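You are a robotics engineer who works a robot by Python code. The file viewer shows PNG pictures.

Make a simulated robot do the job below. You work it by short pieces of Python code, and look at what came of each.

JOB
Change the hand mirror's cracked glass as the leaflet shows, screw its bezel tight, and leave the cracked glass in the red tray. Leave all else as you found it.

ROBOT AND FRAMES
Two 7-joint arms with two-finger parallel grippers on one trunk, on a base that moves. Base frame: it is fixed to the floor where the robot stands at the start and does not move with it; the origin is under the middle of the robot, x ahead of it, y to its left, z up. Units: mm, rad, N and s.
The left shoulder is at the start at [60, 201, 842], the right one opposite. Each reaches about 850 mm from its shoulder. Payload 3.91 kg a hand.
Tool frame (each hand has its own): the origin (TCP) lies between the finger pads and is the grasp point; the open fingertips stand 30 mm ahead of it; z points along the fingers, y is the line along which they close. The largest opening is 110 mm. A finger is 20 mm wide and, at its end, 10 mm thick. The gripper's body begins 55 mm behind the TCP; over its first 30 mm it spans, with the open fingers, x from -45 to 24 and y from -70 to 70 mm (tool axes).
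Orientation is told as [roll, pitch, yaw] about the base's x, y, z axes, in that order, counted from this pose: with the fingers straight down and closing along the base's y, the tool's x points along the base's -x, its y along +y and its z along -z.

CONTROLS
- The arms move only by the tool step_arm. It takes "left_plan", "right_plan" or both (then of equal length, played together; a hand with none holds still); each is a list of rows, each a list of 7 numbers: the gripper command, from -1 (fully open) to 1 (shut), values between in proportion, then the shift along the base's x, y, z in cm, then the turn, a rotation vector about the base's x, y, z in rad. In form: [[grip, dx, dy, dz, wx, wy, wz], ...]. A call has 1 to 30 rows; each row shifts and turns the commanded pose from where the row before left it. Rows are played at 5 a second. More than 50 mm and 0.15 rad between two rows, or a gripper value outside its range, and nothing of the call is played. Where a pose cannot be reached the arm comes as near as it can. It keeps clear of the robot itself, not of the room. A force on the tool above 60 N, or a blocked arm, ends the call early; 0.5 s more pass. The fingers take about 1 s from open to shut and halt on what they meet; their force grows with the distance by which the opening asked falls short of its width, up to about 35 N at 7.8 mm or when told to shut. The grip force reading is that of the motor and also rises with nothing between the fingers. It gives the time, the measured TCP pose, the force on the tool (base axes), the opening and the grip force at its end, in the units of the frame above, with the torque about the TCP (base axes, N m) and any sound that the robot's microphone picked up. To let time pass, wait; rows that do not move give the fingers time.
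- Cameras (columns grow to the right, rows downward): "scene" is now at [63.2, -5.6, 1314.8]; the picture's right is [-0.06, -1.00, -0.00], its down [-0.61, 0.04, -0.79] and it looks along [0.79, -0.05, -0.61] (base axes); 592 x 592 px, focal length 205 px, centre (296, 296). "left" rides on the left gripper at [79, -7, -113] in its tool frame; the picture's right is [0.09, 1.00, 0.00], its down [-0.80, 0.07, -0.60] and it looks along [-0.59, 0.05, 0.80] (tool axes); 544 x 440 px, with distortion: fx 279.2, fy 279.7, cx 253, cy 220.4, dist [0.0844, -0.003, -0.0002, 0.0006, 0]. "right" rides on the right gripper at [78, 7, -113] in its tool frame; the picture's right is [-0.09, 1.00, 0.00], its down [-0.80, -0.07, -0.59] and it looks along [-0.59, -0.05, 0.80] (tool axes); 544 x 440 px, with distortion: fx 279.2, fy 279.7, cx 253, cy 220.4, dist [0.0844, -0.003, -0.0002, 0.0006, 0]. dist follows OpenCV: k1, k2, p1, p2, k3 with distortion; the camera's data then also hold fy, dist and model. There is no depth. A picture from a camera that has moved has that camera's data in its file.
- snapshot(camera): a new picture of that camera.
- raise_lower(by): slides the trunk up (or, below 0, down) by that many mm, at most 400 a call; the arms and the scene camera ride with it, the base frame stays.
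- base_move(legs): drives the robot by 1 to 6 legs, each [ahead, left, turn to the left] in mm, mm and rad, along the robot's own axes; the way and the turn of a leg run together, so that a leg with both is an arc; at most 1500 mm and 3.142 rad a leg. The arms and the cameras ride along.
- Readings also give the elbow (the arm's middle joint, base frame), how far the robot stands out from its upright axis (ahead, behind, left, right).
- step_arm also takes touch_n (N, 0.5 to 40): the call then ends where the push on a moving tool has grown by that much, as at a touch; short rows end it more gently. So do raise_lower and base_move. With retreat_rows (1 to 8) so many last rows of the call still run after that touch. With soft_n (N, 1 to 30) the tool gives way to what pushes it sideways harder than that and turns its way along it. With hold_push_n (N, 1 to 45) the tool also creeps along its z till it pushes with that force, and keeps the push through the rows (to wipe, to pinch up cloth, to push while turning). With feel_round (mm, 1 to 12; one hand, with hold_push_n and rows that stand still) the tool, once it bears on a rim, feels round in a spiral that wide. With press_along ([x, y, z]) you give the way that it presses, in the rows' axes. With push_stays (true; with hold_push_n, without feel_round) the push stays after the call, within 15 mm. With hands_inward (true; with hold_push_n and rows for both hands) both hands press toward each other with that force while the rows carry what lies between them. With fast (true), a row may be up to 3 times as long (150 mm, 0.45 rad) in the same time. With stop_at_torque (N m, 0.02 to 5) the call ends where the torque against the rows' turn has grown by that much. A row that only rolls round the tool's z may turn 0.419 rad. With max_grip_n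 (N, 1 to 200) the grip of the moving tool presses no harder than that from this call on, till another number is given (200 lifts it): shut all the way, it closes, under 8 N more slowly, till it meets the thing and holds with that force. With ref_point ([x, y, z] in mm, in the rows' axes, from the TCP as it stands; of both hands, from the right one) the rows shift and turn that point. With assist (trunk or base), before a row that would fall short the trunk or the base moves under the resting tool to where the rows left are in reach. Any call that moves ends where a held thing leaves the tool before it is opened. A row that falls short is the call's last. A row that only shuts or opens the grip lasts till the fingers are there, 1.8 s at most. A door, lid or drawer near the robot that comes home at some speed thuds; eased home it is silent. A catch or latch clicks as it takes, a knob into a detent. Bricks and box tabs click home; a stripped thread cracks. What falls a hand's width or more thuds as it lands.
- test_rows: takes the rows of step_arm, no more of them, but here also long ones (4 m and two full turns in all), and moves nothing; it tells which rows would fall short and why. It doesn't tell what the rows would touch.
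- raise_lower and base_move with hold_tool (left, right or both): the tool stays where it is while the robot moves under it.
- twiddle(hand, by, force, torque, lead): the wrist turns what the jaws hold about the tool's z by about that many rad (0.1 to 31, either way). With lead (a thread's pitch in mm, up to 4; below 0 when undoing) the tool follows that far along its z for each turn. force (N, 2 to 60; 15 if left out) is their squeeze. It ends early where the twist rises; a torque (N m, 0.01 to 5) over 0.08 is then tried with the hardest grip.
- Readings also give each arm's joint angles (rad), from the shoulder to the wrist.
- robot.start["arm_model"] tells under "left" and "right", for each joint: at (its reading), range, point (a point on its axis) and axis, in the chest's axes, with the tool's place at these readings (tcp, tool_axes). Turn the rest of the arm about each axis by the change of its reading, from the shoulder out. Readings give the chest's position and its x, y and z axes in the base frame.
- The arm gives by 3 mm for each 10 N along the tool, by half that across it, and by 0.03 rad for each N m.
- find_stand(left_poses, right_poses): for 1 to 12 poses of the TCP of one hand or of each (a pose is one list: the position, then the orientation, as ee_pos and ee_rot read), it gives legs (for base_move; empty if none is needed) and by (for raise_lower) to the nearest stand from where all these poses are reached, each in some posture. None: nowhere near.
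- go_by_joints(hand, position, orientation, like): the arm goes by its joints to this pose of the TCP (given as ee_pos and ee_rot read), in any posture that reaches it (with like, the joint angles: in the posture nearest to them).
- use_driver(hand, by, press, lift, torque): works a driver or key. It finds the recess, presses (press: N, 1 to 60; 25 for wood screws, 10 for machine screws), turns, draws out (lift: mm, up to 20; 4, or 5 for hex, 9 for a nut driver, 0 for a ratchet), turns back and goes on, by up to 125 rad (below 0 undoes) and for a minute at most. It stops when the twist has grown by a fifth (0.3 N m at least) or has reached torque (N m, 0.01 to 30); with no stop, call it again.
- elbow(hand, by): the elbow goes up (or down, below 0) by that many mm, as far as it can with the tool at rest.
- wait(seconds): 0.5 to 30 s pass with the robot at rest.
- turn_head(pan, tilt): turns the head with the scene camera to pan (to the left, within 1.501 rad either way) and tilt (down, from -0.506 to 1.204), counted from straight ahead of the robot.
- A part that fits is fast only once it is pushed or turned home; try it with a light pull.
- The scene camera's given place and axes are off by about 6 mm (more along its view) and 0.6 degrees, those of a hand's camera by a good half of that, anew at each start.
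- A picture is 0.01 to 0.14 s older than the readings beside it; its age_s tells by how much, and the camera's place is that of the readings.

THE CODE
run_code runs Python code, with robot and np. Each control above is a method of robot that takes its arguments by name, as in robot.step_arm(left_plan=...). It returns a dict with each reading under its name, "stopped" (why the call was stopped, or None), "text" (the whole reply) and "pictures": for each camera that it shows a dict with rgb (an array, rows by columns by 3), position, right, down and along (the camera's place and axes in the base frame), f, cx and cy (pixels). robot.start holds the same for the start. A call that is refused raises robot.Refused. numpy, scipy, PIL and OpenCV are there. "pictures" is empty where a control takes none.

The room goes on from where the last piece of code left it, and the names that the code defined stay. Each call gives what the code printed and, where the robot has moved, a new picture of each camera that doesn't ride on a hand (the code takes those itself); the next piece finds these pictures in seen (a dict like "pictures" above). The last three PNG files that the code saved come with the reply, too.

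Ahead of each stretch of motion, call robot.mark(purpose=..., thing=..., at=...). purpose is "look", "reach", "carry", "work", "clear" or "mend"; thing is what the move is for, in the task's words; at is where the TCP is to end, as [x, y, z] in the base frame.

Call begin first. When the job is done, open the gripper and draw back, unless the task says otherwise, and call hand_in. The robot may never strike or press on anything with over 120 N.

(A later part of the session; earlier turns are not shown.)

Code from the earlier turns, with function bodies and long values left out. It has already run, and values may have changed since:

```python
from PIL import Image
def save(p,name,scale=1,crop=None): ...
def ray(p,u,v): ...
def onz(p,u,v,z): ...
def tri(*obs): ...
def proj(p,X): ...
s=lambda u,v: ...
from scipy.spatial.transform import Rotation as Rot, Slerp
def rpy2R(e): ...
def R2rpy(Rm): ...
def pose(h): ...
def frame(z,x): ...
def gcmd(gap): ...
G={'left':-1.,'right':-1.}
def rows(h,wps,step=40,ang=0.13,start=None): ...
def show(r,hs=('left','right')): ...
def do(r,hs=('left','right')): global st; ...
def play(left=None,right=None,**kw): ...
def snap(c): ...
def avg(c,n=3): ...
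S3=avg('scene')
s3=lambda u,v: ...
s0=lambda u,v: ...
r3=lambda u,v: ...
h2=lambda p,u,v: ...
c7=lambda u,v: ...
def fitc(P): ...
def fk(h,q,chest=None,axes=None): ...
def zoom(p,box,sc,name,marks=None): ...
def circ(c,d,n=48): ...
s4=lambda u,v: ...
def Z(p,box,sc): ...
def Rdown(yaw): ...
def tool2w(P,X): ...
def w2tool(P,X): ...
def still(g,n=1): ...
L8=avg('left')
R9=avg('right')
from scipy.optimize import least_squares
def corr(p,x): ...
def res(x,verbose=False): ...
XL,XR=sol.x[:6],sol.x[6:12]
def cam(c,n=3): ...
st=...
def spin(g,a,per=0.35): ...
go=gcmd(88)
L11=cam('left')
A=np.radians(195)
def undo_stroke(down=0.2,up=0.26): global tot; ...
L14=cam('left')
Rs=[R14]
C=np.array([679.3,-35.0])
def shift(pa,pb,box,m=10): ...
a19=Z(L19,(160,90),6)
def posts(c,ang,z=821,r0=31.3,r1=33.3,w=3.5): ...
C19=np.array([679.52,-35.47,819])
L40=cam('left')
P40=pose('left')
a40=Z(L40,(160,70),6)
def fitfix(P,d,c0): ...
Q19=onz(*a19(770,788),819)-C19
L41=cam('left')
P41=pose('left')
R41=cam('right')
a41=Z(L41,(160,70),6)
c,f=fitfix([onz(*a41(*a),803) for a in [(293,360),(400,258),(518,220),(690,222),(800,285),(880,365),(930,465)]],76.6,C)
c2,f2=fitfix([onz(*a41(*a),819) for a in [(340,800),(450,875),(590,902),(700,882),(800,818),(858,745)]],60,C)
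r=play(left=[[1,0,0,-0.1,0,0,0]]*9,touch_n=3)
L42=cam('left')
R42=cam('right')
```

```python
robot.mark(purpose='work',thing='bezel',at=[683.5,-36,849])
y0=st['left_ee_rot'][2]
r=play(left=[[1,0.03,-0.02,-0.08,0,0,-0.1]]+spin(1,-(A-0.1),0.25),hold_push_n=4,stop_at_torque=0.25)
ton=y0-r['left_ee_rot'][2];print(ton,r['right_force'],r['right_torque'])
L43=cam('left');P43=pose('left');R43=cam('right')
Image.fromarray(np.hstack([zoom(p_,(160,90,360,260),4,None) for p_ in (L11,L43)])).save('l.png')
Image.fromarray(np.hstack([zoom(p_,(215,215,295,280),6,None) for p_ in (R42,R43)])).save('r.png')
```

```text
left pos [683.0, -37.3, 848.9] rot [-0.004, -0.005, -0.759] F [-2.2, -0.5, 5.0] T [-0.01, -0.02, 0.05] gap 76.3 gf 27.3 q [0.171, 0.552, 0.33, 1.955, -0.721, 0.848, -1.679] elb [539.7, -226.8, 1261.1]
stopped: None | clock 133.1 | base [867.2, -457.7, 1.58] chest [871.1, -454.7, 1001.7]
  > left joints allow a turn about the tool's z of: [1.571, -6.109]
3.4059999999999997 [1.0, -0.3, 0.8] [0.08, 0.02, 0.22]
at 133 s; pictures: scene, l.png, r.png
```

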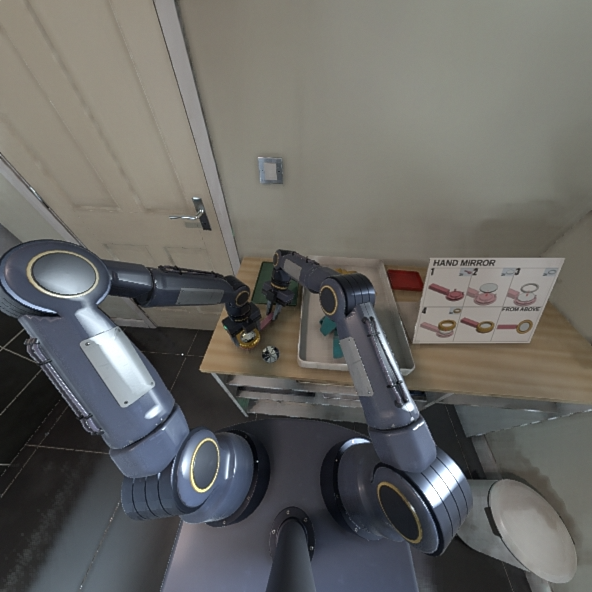

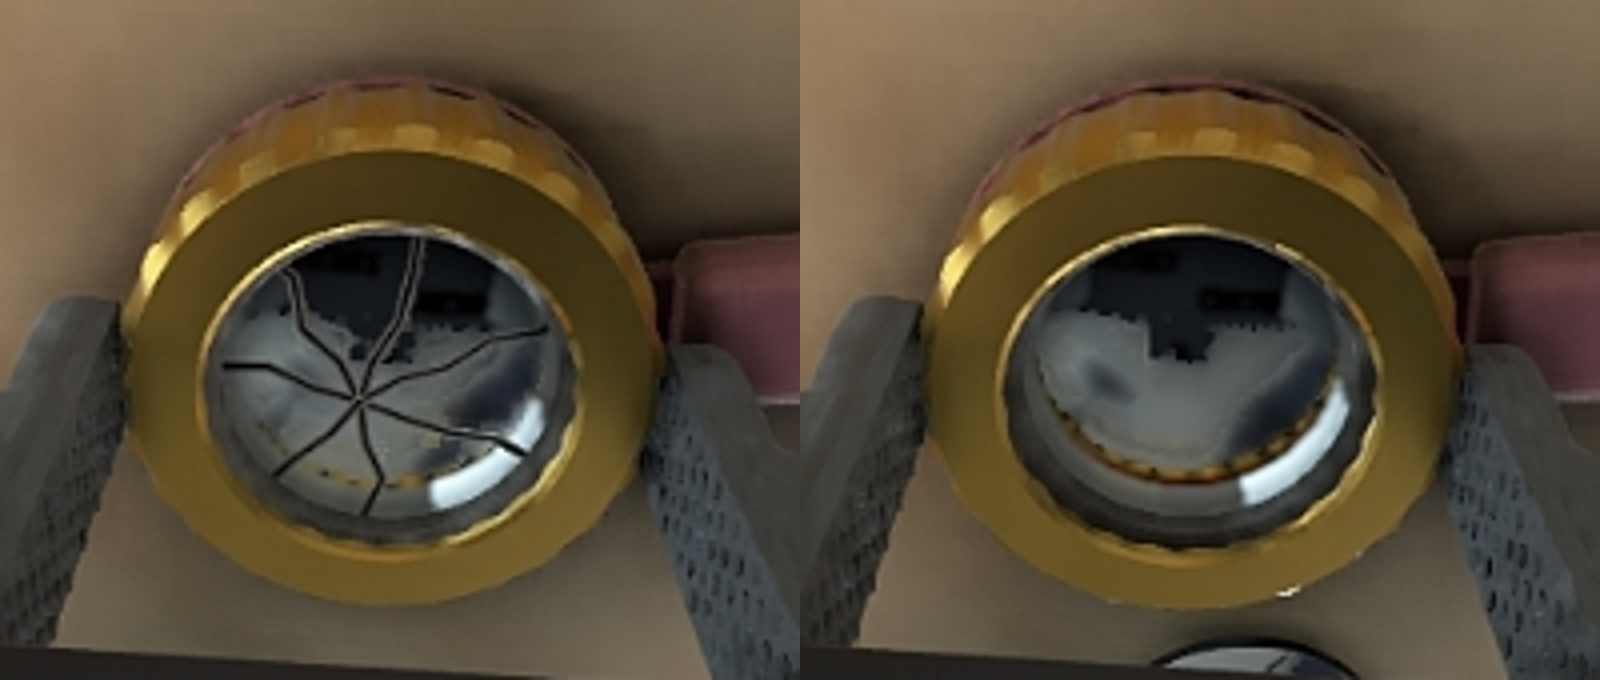

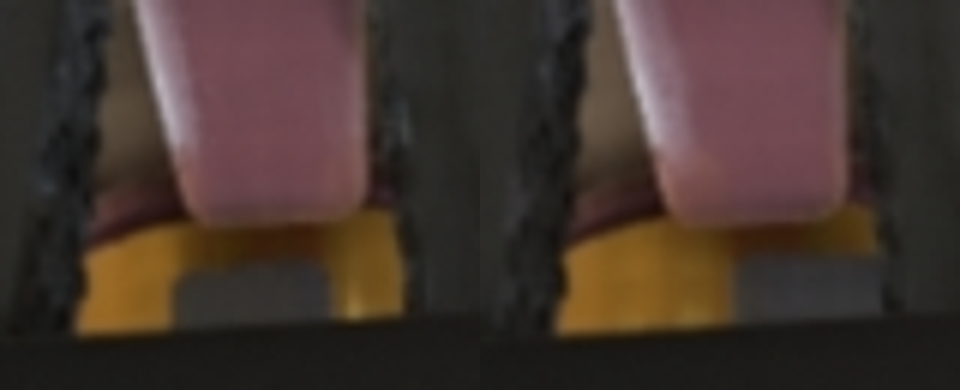

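```python
def on_stroke(lim=0.25,per=0.28,dxy=(0,0)):
    global ton,st
    yaw=st['left_ee_rot'][2];back=np.radians(15)*round((2.65-yaw)/np.radians(15))
    up=float(np.clip(st['left_force'][2]*0.03,0.05,0.15))
    r=robot.step_arm(left_plan=[[1,*dxy,up,0,0,0]]+still(go)+spin(go,back)+still(go)+still(1),max_grip_n=200);st=dict(r)
    print('grip',r['left_ee_pos'],r['left_force'],r['left_finger_gap'],r['stopped'])
    if r['stopped']: return r
    y0=r['left_ee_rot'][2]
    r=play(left=spin(1,-A,per),hold_push_n=3,stop_at_torque=lim)
    ton+=y0-r['left_ee_rot'][2];print('on',ton,r['right_force'],r['right_torque'])
    return r
Ro=[R43]
for k in range(3):
    r=on_stroke(dxy=(-0.03,0) if k==0 else (0,0));Ro.append(cam('right'))
    if r['stopped']: break
L44=cam('left')
Image.fromarray(np.hstack([zoom(p_,(160,90,360,260),4,None) for p_ in (L11,L44)])).save('l.png')
Image.fromarray(np.hstack([zoom(p_,(215,215,295,280),5,None) for p_ in Ro])).save('r.png')
```

```text
grip [682.9, -37.1, 849.4] [-0.9, 0.4, 2.7] 76.3 None
left pos [683.3, -37.0, 848.8] rot [-0.005, -0.001, -0.757] F [-2.4, -0.5, 3.3] T [0.03, 0.01, 0.04] gap 76.3 gf 34.8 q [0.166, 0.552, 0.325, 1.955, -0.719, 0.848, -1.677] elb [542.6, -224.4, 1264.5]
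stopped: None | clock 140.4 | base [867.2, -457.7, 1.58] chest [871.1, -454.5, 1001.7]
  > left joints allow a turn about the tool's z of: [1.571, -6.109]
on 6.811 [1.4, 0.6, 0.0] [0.01, 0.02, 0.13]
grip [683.1, -35.6, 849.3] [0.4, -1.4, 0.7] 77.3 None
left pos [683.2, -36.1, 848.5] rot [0.0, -0.004, -0.755] F [-0.9, 0.1, 2.6] T [0.0, 0.03, 0.06] gap 77.3 gf 34.9 q [0.168, 0.553, 0.323, 1.957, -0.721, 0.84, -1.676] elb [540.7, -224.1, 1262.5]
stopped: None | clock 147.9 | base [867.2, -457.7, 1.58] chest [871.1, -454.5, 1001.7]
  > left joints allow a turn about the tool's z of: [1.571, -6.109]
on 10.214 [1.9, 0.4, 0.3] [0.07, 0.02, 0.08]
grip [684.2, -36.0, 846.7] [1.3, 0.0, 0.0] 76.8 None
left pos [682.3, -36.0, 846.7] rot [-0.001, -0.005, -0.761] F [-1.4, -1.8, 5.0] T [-0.04, 0.03, 0.08] gap 76.8 gf 35.2 q [0.168, 0.559, 0.321, 1.953, -0.723, 0.841, -1.682] elb [542.7, -223.5, 1261.7]
stopped: None | clock 155.5 | base [867.2, -457.7, 1.58] chest [871.1, -454.7, 1001.7]
  > left joints allow a turn about the tool's z of: [1.571, -6.109]
on 13.623000000000001 [1.9, -0.3, 0.1] [0.05, 0.04, 0.14]
at 155 s; pictures: scene, l.png, r.png
```

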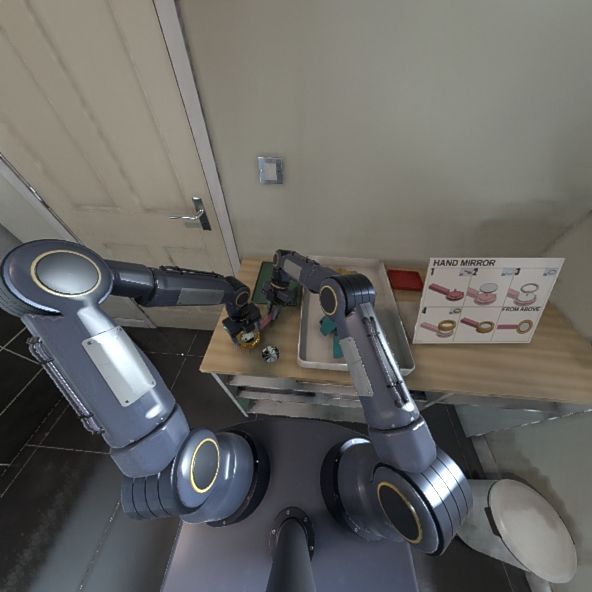

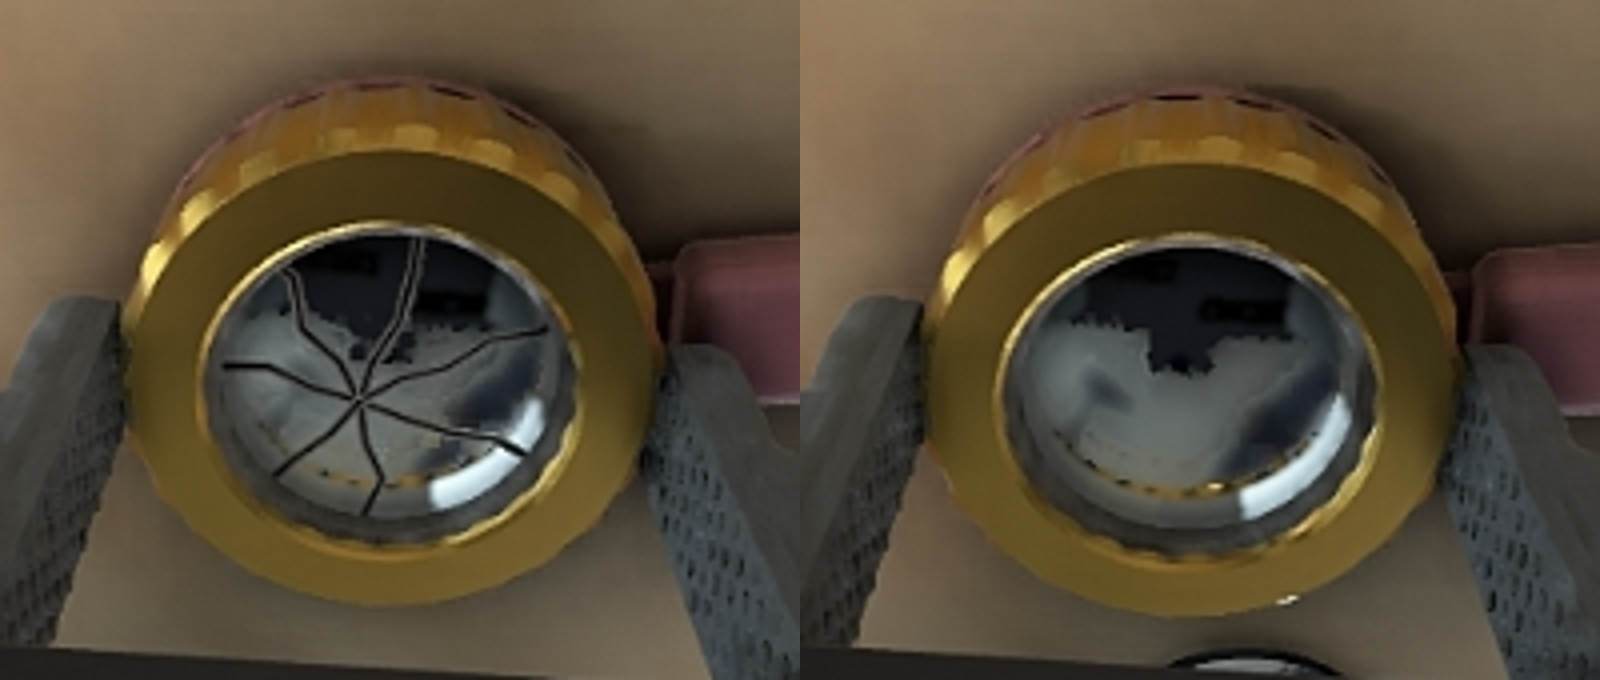

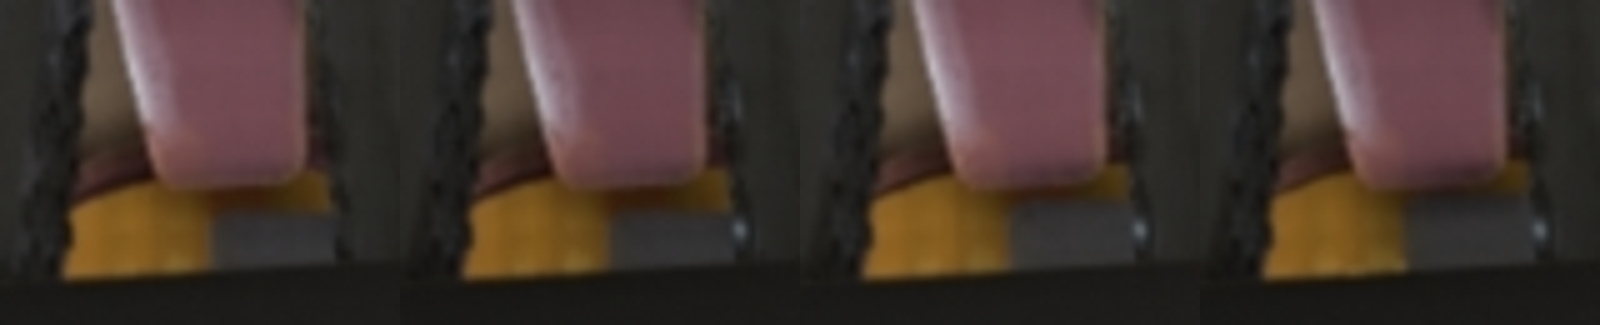

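```python
back=np.radians(180)
r=do(robot.step_arm(left_plan=[[1,0,0,0.1,0,0,0]]+still(go)+[[go,0,0,0.1,0,0,0.1]]+spin(go,back-0.1)+still(go)+still(1)),('left',))
y0=r['left_ee_rot'][2]
r=play(left=spin(1,-back,0.12),hold_push_n=2.5,stop_at_torque=0.45)
ton+=y0-r['left_ee_rot'][2];print('on',ton,r['right_force'],r['right_torque'])
L45=cam('left');R45=cam('right')
Image.fromarray(np.hstack([zoom(p_,(160,90,360,260),4,None) for p_ in (corr(L8,XL),L45)])).save('l.png')
Image.fromarray(np.hstack([zoom(p_,(215,215,295,280),6,None) for p_ in (R9,R45)])).save('r.png')
```

```text
left pos [683.2, -36.4, 847.0] rot [-0.001, -0.004, 2.385] F [-0.8, 0.2, 3.2] T [0.05, 0.03, 0.0] gap 76.9 gf 34.8 q [-0.419, 0.567, -0.414, 1.962, -0.215, 0.681, 1.042] elb [640.8, -232.3, 1294.3]
stopped: None | clock 159.9 | base [867.2, -457.7, 1.58] chest [871.3, -454.5, 1001.7]
  > left joints allow a turn about the tool's z of: [4.712, -2.967]
left pos [685.2, -36.2, 848.2] rot [-0.001, -0.008, 0.322] F [1.5, -1.2, -0.2] T [0.06, 0.01, -0.49] gap 75.9 gf 32.2 q [-0.019, 0.532, 0.087, 1.96, -0.572, 0.768, -0.719] elb [571.5, -225.8, 1276.2]
stopped: stopped in row 19 (left hand): the torque grew by the amount asked; the commanded pose is now the measured one | clock 164.5 | base [867.2, -457.7, 1.58] chest [871.1, -454.4, 1001.6]
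  > left joints allow a turn about the tool's z of: [2.618, -5.061]
  > stopped in row 19 (left hand): the torque grew by the amount asked; the commanded pose is now the measured one
on 15.686 [-1.7, 1.4, 0.1] [-0.03, -0.04, 0.27]
at 165 s; pictures: scene, l.png, r.png
```

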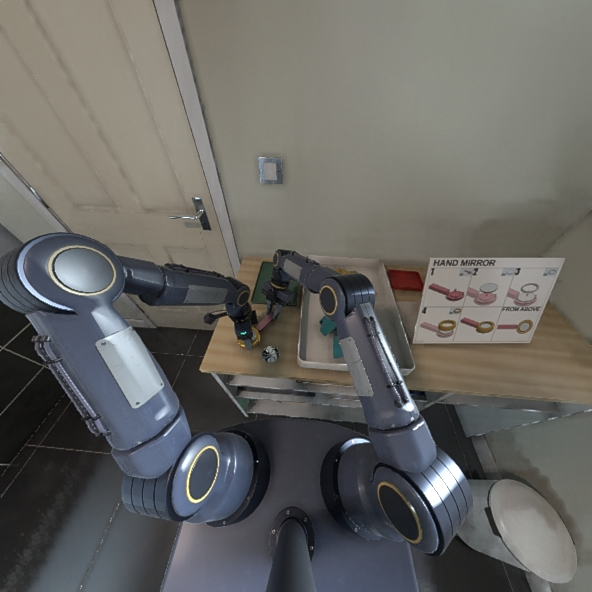

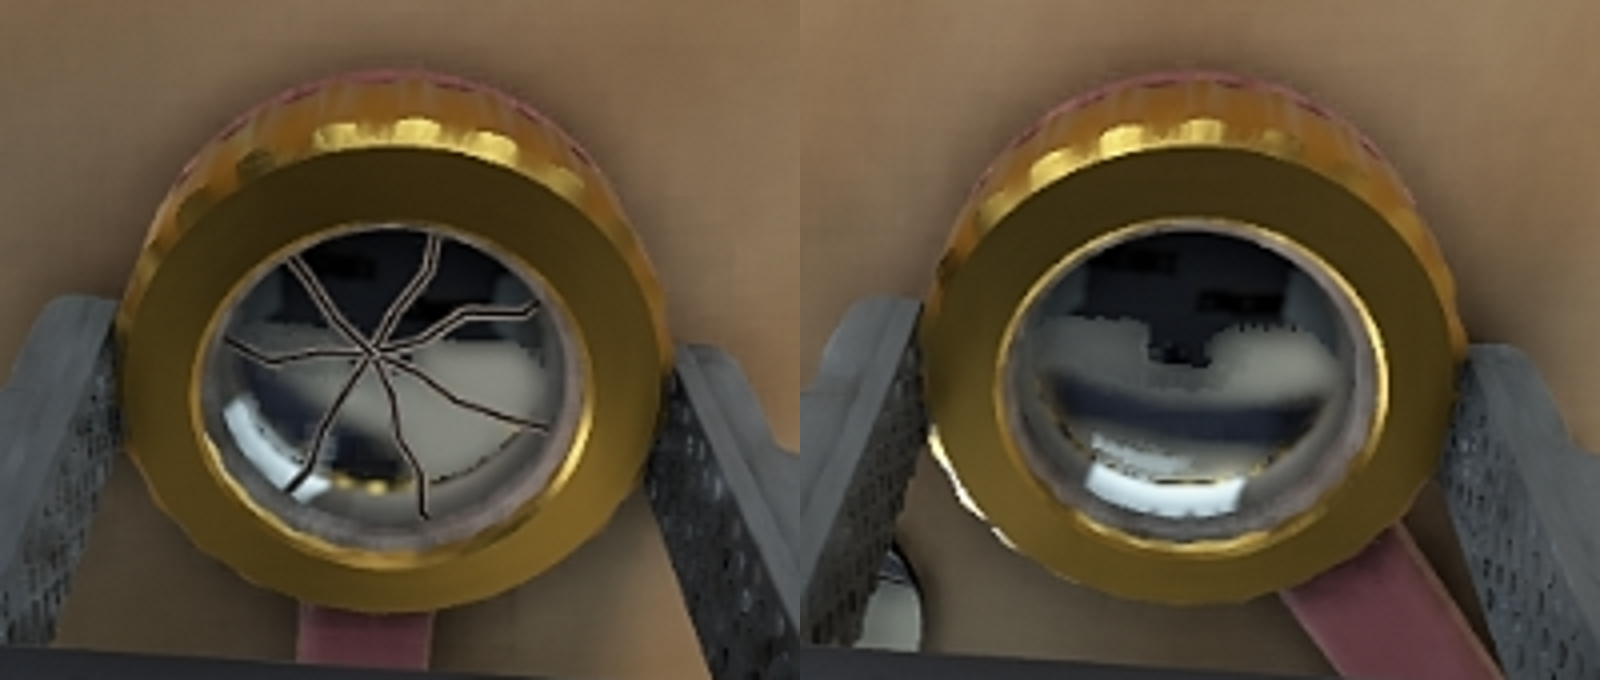

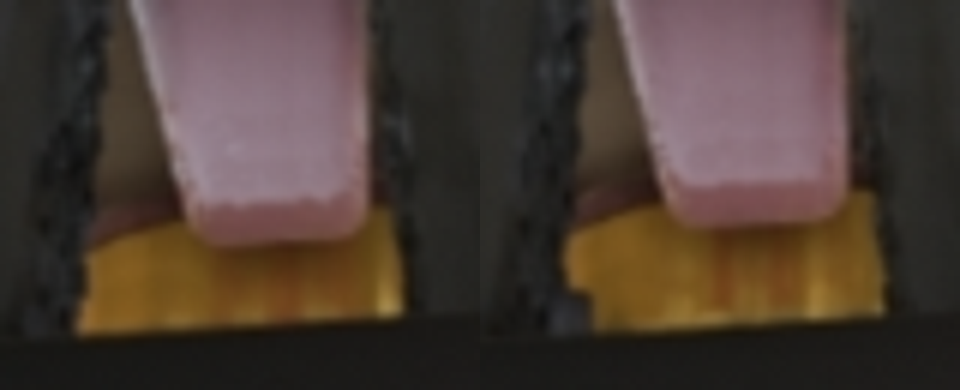

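```python
for d in (0.07,0.04,0.03,0.03,0.03,0.03,0.03):
    r=robot.step_arm(left_plan=[[1,0,0,0,0,0,-d]]);st=dict(r)
    print(r['left_ee_pos'],r['left_ee_rot'],r['left_force'],r['left_torque'],r['left_finger_gap'],'R',r['right_ee_rot'],r['right_force'],r['right_torque'],r['stopped'],[l for l in r['text'].split('\n') if 'sound' in l or 'heard' in l])
    if r['left_torque'][2]>0.72 or r['stopped']: break
show(r)
```

```text
[682.8, -35.2, 846.2] [-0.005, -0.008, 0.283] [-1.7, 0.7, -0.5] [-0.04, 0.06, 0.47] 75.9 R [0.003, -0.43, -2.181] [1.4, -0.4, -0.2] [-0.02, -0.01, -0.23] None []
[683.2, -35.0, 847.8] [-0.003, -0.009, 0.237] [-2.1, 0.5, 0.5] [0.05, 0.01, 0.44] 75.9 R [0.004, -0.429, -2.18] [1.5, -1.4, 0.1] [-0.02, -0.02, -0.29] None []
[683.0, -34.5, 847.8] [-0.004, -0.009, 0.212] [-2.0, 1.5, -0.2] [0.05, 0.04, 0.56] 75.9 R [0.005, -0.428, -2.18] [1.1, -1.3, -0.4] [0.0, -0.01, -0.32] None []
[682.9, -35.2, 846.3] [-0.002, -0.009, 0.203] [-2.7, 2.6, -0.2] [0.03, 0.08, 0.9] 75.9 R [0.004, -0.428, -2.183] [3.5, -3.1, -0.2] [0.03, -0.01, -0.45] None []
left pos [682.9, -35.2, 846.3] rot [-0.002, -0.009, 0.203] F [-2.7, 2.6, -0.2] T [0.03, 0.08, 0.9] gap 75.9 gf 32.9 q [0.009, 0.536, 0.113, 1.955, -0.588, 0.777, -0.834] elb [568.4, -225.8, 1274.7]
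right pos [757.9, 74.1, 832.5] rot [0.004, -0.428, -2.183] F [3.5, -3.1, -0.2] T [0.03, -0.01, -0.45] gap 23.2 gf 27.6 q [-0.478, 1.312, -0.105, 0.794, 0.168, 1.395, -2.089] elb [959.3, -106.0, 1136.5]
stopped: None | clock 166.6 | base [867.2, -457.7, 1.58] chest [871.0, -454.4, 1001.6]
  > left joints allow a turn about the tool's z of: [2.443, -5.236]
at 167 s; pictures: scene
```

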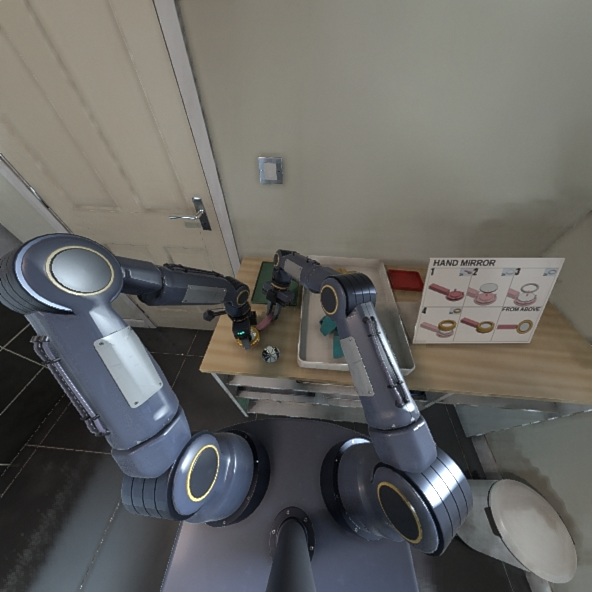

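```python
robot.mark(purpose='clear',thing="hand mirror's handle",at=[785,72,885])
pR,RR=pose('right');g42=gcmd(42)
plR=still(1)+still(g42)+[[g42,0,0,1.2,0,0,0],[g42,1.2,0,2.2,0,0,0],[g42,1.8,-0.3,2.0,0,0,0]]
r=play(left=[[1,0,0,0,0,0,0.035]],right=plR)
L46=cam('left');P46=pose('left');R46=cam('right')
robot.mark(purpose='carry',thing='hand mirror',at=[683,-35.5,847])
plR=rows('right',[([865,5,905],frame([-0.1,-0.15,-1],[np.cos(0.3),np.sin(0.3),0]),gcmd(76))],step=20,ang=0.12)
print(len(plR))
r=play(left=[[1,0,0,0,0,0,0.62/7]]*7,right=plR)
L47=cam('left');P47=pose('left');R47=cam('right')
Image.fromarray(np.hstack([zoom(p_,(160,90,360,270),4,None) for p_ in (L46,L47)])).save('l.png')
save(R47,'r.png',2)
zoom(R46,(150,120,370,280),5,'a.png')
```

```text
left pos [682.7, -35.4, 847.4] rot [-0.004, -0.011, 0.201] F [1.1, 0.1, 0.1] T [0.02, 0.02, -0.02] gap 75.9 gf 33.0 q [0.007, 0.536, 0.113, 1.955, -0.588, 0.777, -0.833] elb [568.4, -225.8, 1274.7]
right pos [787.7, 69.6, 889.2] rot [0.003, -0.429, -2.168] F [0.6, 0.2, -0.2] T [0.01, 0.0, -0.02] gap 42.5 gf 0.1 q [-0.469, 1.176, -0.099, 0.867, 0.147, 1.464, -2.108] elb [983.7, -118.0, 1175.0]
stopped: None | clock 168.4 | base [867.2, -457.7, 1.58] chest [871.2, -454.6, 1001.6]
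  > left joints allow a turn about the tool's z of: [2.443, -5.236]
  > right joints allow a turn about the tool's z of: [5.411, -1.047]
7
left pos [682.4, -35.4, 847.4] rot [-0.003, -0.007, 0.817] F [0.3, 0.3, 0.0] T [0.05, -0.02, 0.0] gap 75.9 gf 32.8 q [-0.108, 0.531, -0.028, 1.958, -0.499, 0.74, -0.29] elb [586.6, -227.6, 1282.7]
right pos [865.1, 7.6, 904.1] rot [0.112, -0.135, -2.857] F [-0.3, 1.0, 0.1] T [-0.02, 0.0, -0.02] gap 76.4 gf 0.2 q [-0.696, 0.831, -0.382, 1.471, 0.12, 1.117, -1.501] elb [1001.9, -202.9, 1270.1]
stopped: None | clock 170.4 | base [867.2, -457.7, 1.58] chest [871.2, -454.7, 1001.3]
  > left joints allow a turn about the tool's z of: [3.142, -4.712]
  > right joints allow a turn about the tool's z of: [5.061, -2.269]
at 170 s; pictures: scene, l.png, r.png, a.png
```

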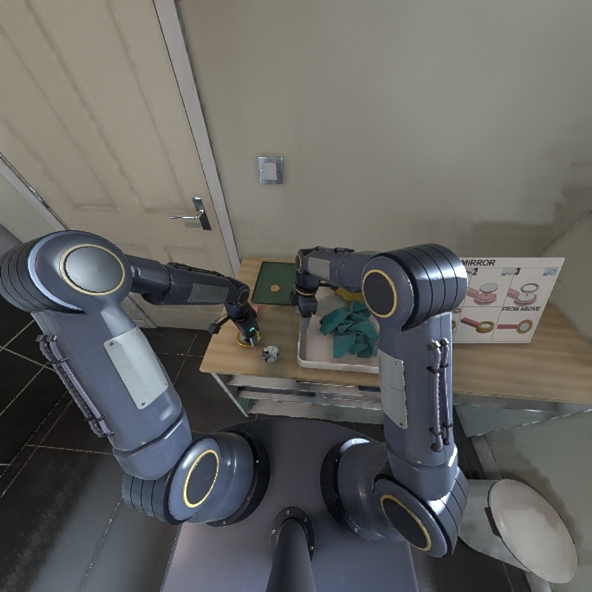

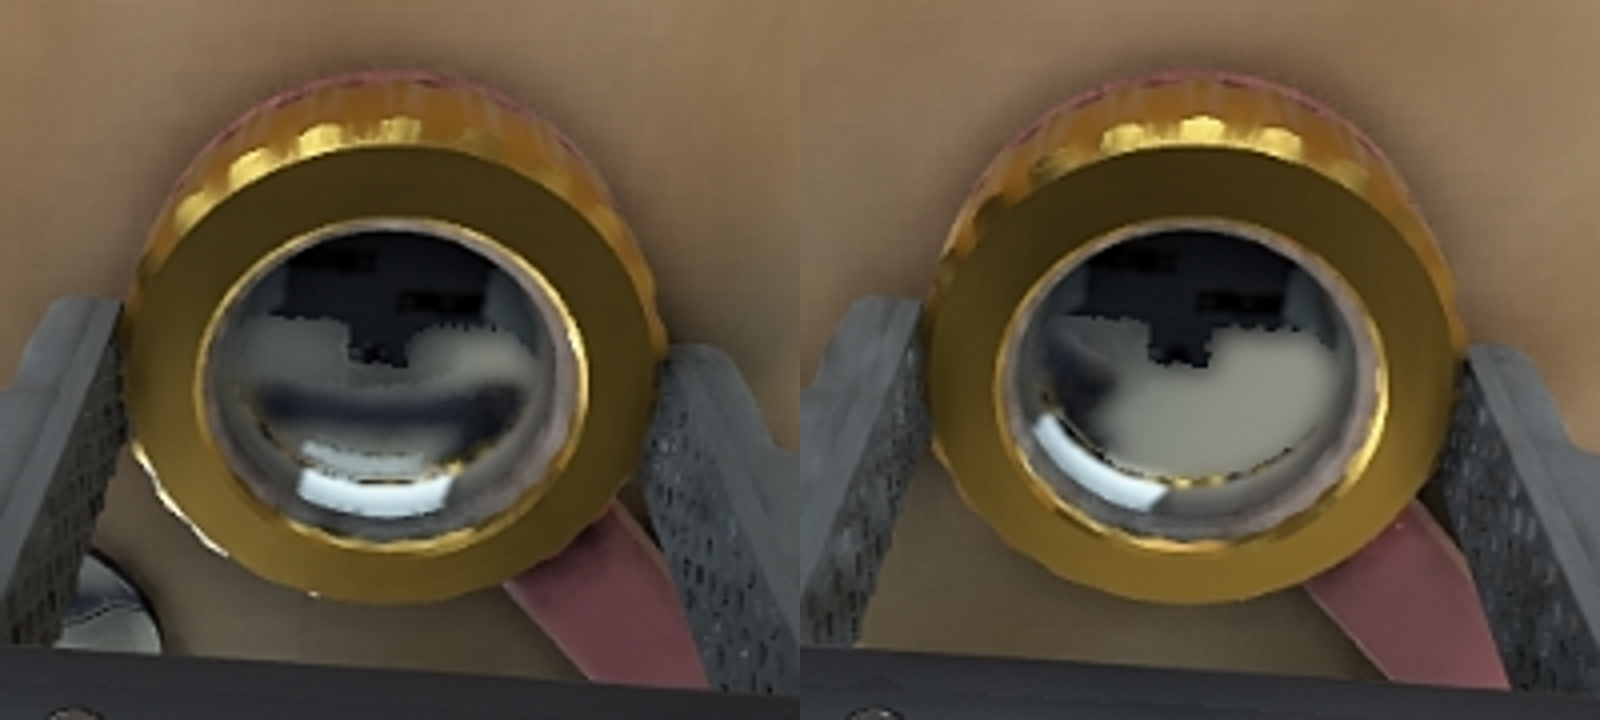

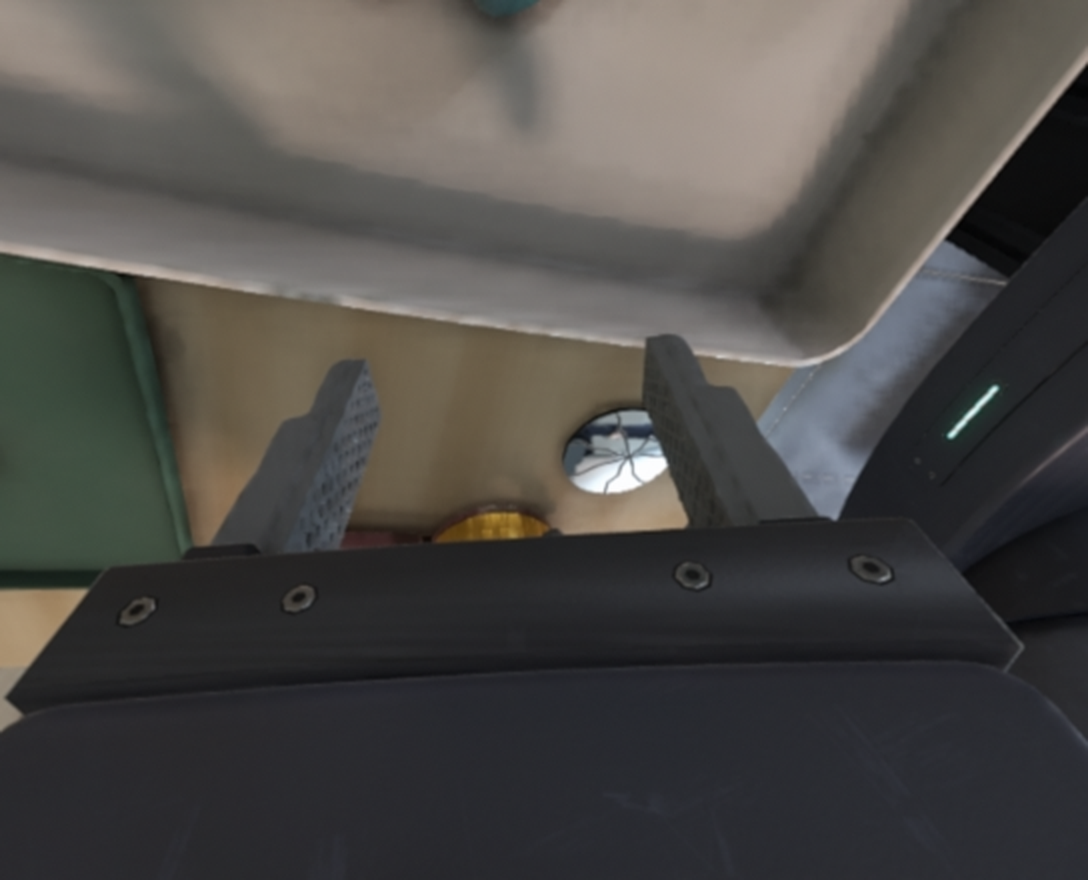

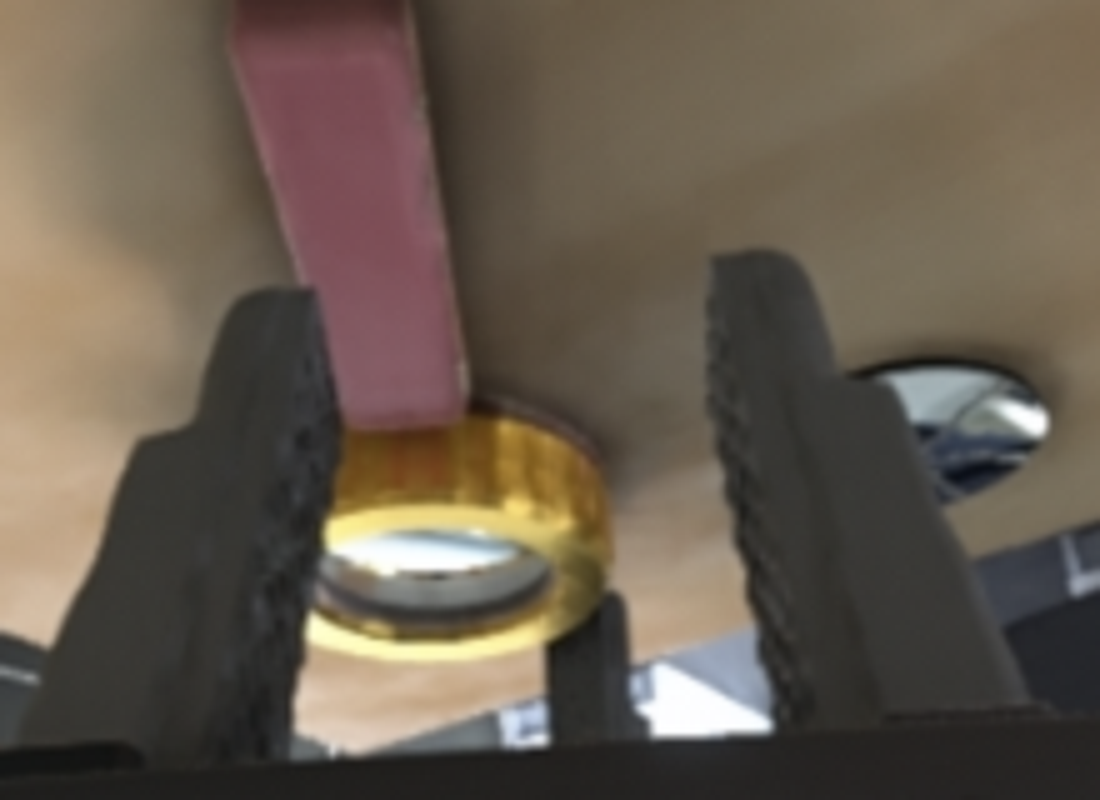

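```python
robot.mark(purpose='clear',thing='bezel',at=[555,-55,970])
g=gcmd(100)
r=play(left=still(g))
CG=np.array([768.3,-88.0])
plL=rows('left',[([682,-35.5,875],None,-1,14),([650,-40,925],None,None,30),([555,-55,970],Rdown(1.1),None,36)])
plR=rows('right',[([850,-25,900],frame([-0.04,-0.06,-1],[np.cos(-0.15),np.sin(-0.15),0]),None,8),([800,-72,890],Rdown(2.55),None,17),([*CG,870],Rdown(2.4),None,20),([*CG,846],None,None,12)])
print(len(plL),len(plR))
robot.mark(purpose='reach',thing='cracked glass',at=[*CG,831])
r=play(left=plL,right=plR+still(G['right'],1))
R48=cam('right');PR48=pose('right');L48=cam('left')
zoom(R48,(130,70,390,280),5,'r.png',[(circ([*CG,803],59.6),(255,0,0)),(tool2w(PR48,[[x,y,30] for x in np.arange(-9,10,2) for y in(-38.2,38.2)]),(255,255,0))])
save(L48,'l.png',2)
```

```text
left pos [683.1, -35.4, 847.7] rot [-0.005, -0.007, 0.817] F [-0.2, 0.0, 0.0] T [-0.03, 0.02, -0.02] gap 99.8 gf 0.0 q [-0.108, 0.532, -0.028, 1.957, -0.497, 0.742, -0.29] elb [586.6, -227.6, 1282.7]
stopped: None | clock 171.1 | base [867.2, -457.7, 1.58] chest [871.3, -454.8, 1001.3]
  > left joints allow a turn about the tool's z of: [3.142, -4.712]
7 15
left pos [554.1, -55.4, 969.6] rot [0.002, 0.003, 1.096] F [-0.4, 0.9, 0.1] T [-0.04, -0.02, -0.01] gap 110.1 gf 0.0 q [0.052, 0.183, -0.093, 1.822, -0.374, 1.114, -0.459] elb [551.1, -336.1, 1317.0]
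right pos [765.2, -91.0, 842.2] rot [-0.004, 0.006, 2.397] F [0.4, 0.1, -0.1] T [-0.02, 0.0, 0.02] gap 76.4 gf 0.1 q [-1.199, 1.028, -0.602, 1.679, 0.354, 0.831, -0.312] elb [878.1, -291.6, 1256.9]
stopped: None | clock 174.5 | base [867.2, -457.7, 1.58] chest [869.6, -456.5, 1003.1]
  > left joints allow a turn about the tool's z of: [2.618, -3.491]
  > right joints allow a turn about the tool's z of: [3.84, -3.665]
at 175 s; pictures: scene, r.png, l.png
```

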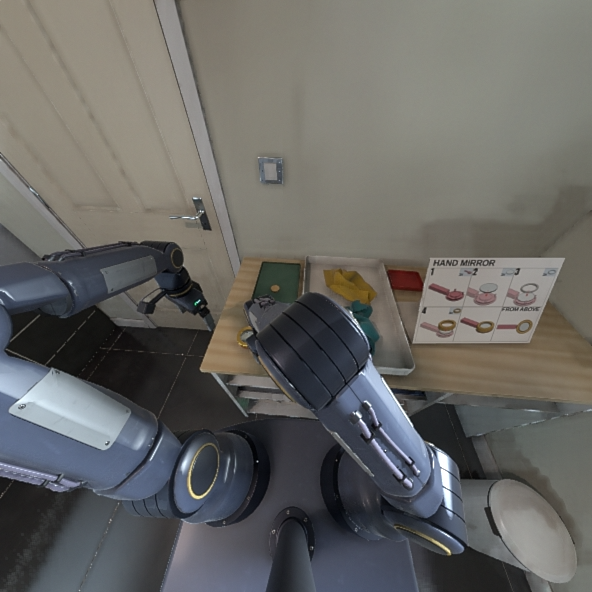

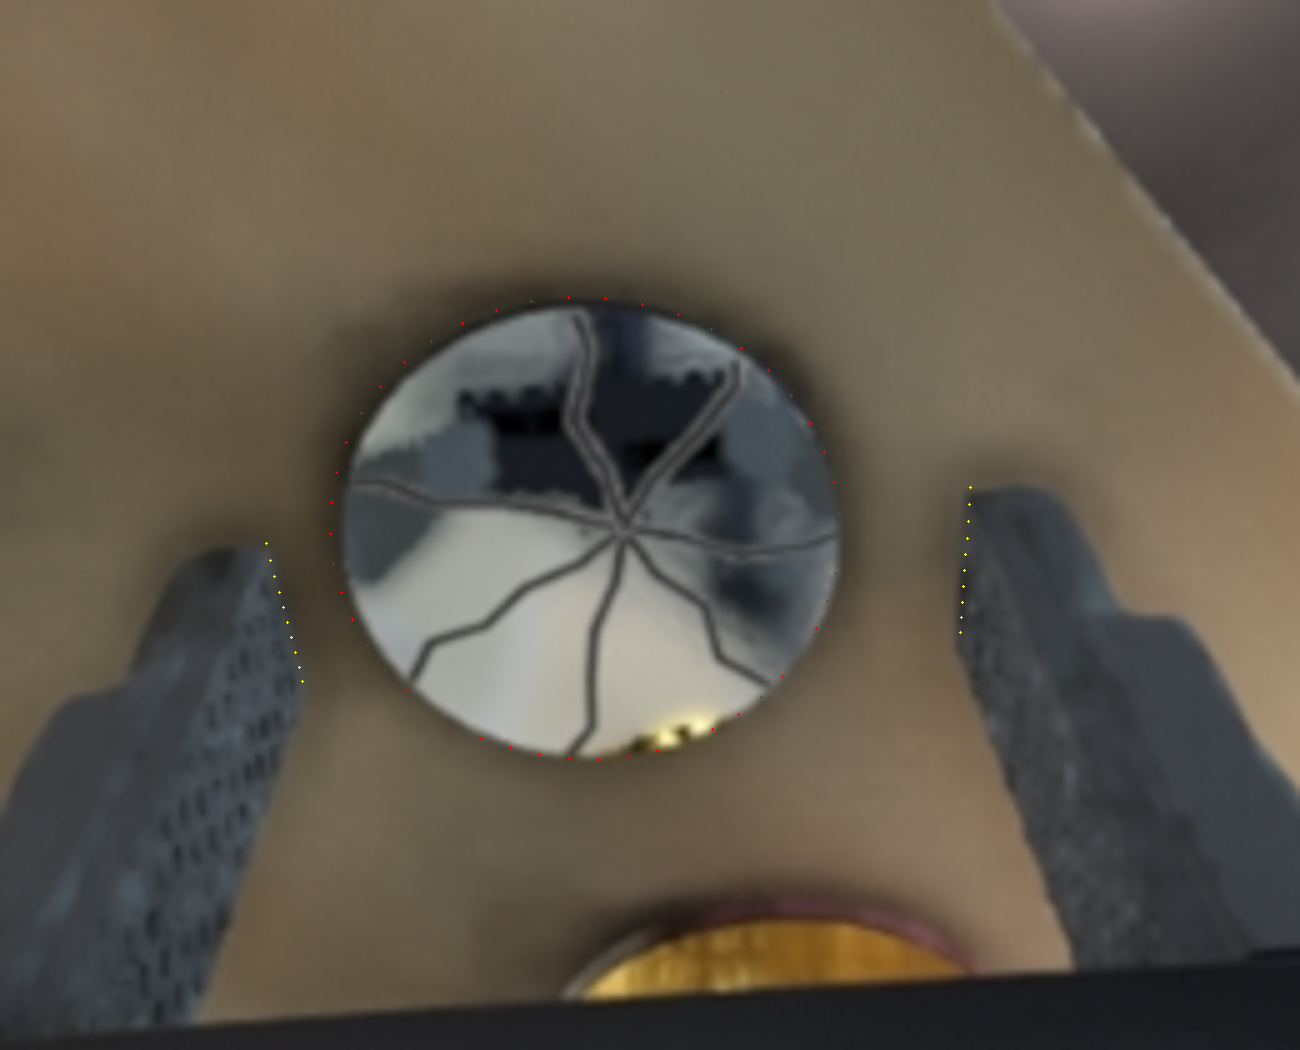

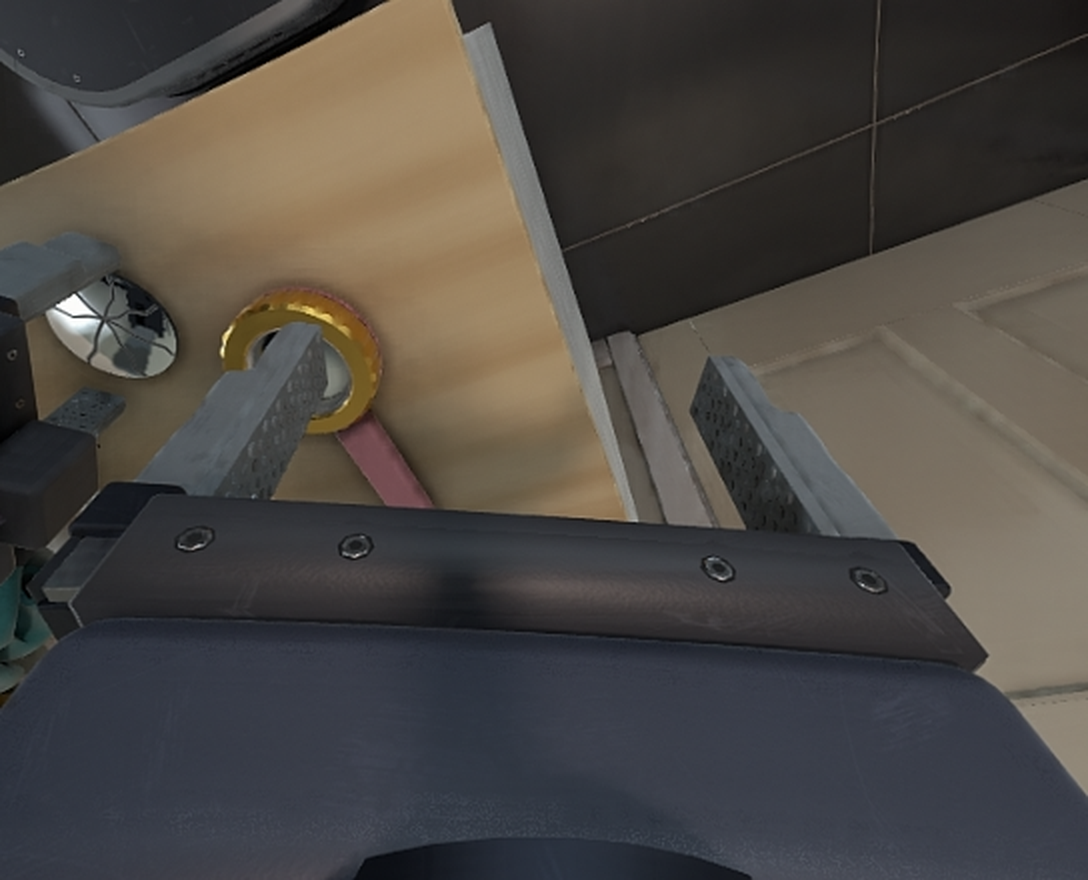

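```python
g=G['right']
rv=Rot.from_matrix(Rdown(2.4)@PR48[1].T).as_rotvec()
r=play(right=[[g,0.09,0.35,-0.4,*rv],[g,0,0,-0.3,0,0,0]]+[[g,0,0,-0.1,0,0,0]]*9,touch_n=2.5)
R49=cam('right');PR49=pose('right');L49=cam('left')
zoom(R49,(130,70,390,280),4,'r.png',[(circ([*CG,803],59.6),(255,0,0))])
zoom(L49,(0,100,130,240),6,'l.png')
```

```text
right pos [768.4, -86.2, 830.5] rot [0.002, 0.0, 2.398] F [0.0, 0.8, 0.0] T [-0.02, 0.01, 0.02] gap 76.4 gf 0.0 q [-1.173, 1.045, -0.585, 1.682, 0.361, 0.798, -0.328] elb [875.9, -283.6, 1255.1]
stopped: stopped in row 11 (right hand): the force on the tool changed by as much as was asked; the commanded pose now lies on the row's line, as far along as the tool got | clock 177.3 | base [867.2, -457.7, 1.58] chest [869.6, -456.5, 1003.1]
  > right joints allow a turn about the tool's z of: [3.84, -3.665]
  > stopped in row 11 (right hand): the force on the tool changed by as much as was asked; the commanded pose now lies on the row's line, as far along as the tool got
at 177 s; pictures: scene, r.png, l.png
```

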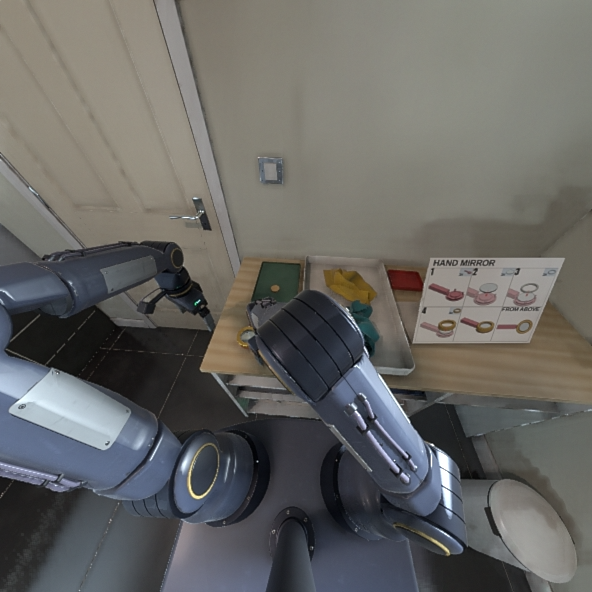

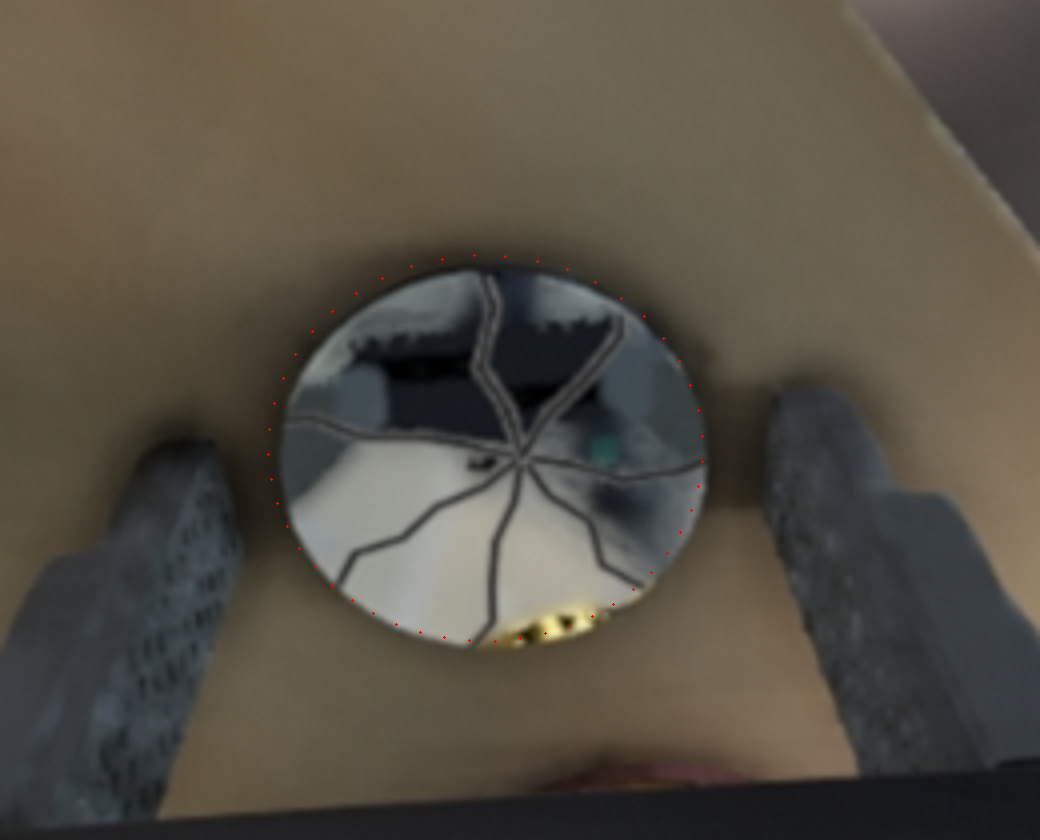

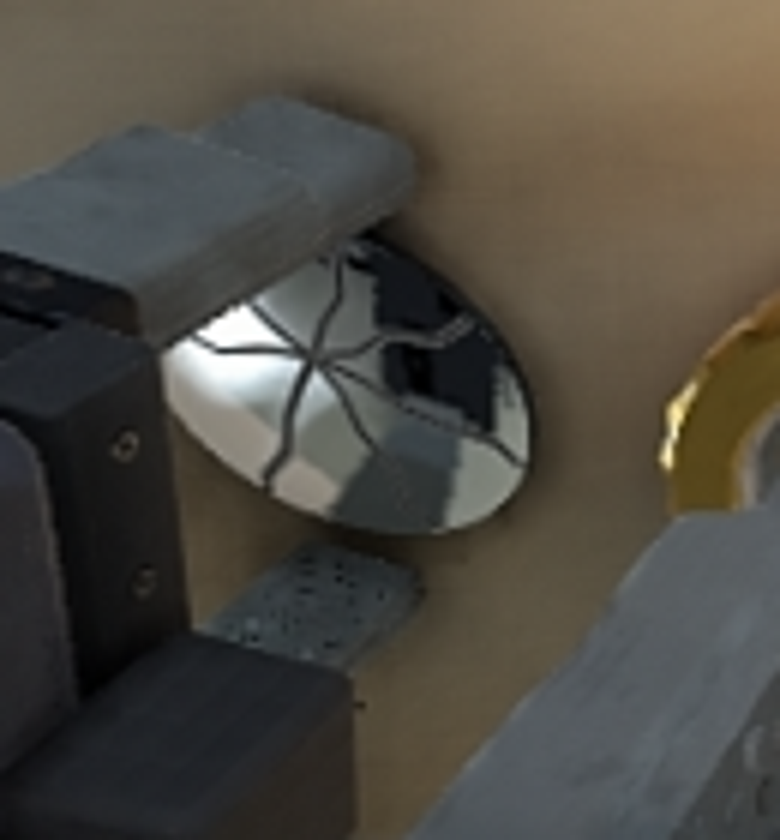

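```python
r=play(right=still(1),max_grip_n=10)
R50=cam('right');PR50=pose('right')
zoom(R50,(130,70,390,280),4,'r.png')
az=np.radians(31);tl=np.radians(38)
e=np.array([np.cos(az),np.sin(az),0]);zT=e*np.sin(tl)+[0,0,-np.cos(tl)]
RT=frame(zT,-e)
tipT=np.array([1308,303,822.]);PT=tipT-30*zT
print(PT,PT-205*zT,np.linalg.norm(PT-205*zT-[1072,-395,1002]))
p0=PR50[0]
sl=Slerp([0,1],Rot.from_matrix([PR50[1],RT]));SR=lambda t:sl([t]).as_matrix()[0]
W1=[(p0+[0,0,10],None,None,5),([785,-78,895],SR(0.08),None,20),([840,-35,945],SR(0.25),None,30),([1030,190,965],SR(0.85),None,34),([1110,265,955],RT,None,30)]
W2=[([1215,292,925],RT,None,28),(PT+[-8,0,45],None,None,24),(PT,None,None,15)]
pl=rows('right',W1);print(len(pl));print(robot.test_rows(right_plan=pl)['text'])
pl2=rows('right',[(w[0],w[1]) for w in W1+W2]+[(PT-[0,0,12],None)],step=60,ang=0.3);print(len(pl2));print(robot.test_rows(right_plan=pl2)['text'])
print('cloth',[onz(*s4(*a),830).round() for a in [(828,495),(750,405),(612,400),(810,530)]], tri(s4(828,495),s(545,400)),tri(s4(828,495),h2(S3,378,607)),tri(s4(750,405),h2(S3,303,588)))
```

```text
right pos [766.6, -87.6, 830.9] rot [-0.001, -0.004, 2.407] F [0.1, -0.5, -0.4] T [0.01, 0.0, 0.02] gap 58.7 gf 9.3 q [-1.173, 1.045, -0.581, 1.681, 0.356, 0.794, -0.332] elb [876.9, -281.9, 1252.3]
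stopped: None | clock 179.2 | base [867.2, -457.7, 1.58] chest [869.6, -456.5, 1003.1]
  > right joints allow a turn about the tool's z of: [3.84, -3.665]
[1292.16825345  293.48732697  845.64032261] [1183.98465204  228.48406125 1007.1825271 ] 633.4822771919327
21
every row is in reach
17
every row is in reach
cloth [array([1168.,  179.,  830.]), array([1108.,  314.,  830.]), array([951., 315., 830.]), array([1141.,  131.,  830.])] (array([1157.2,  153.8,  826.9]), [21.5, 21.5]) (array([1163.7,  166.5,  847.3]), [3.5, 3.5]) (array([1083.1,  239.9,  895.4]), [0.1, 0.1])
at 179 s; pictures: scene, r.png
```

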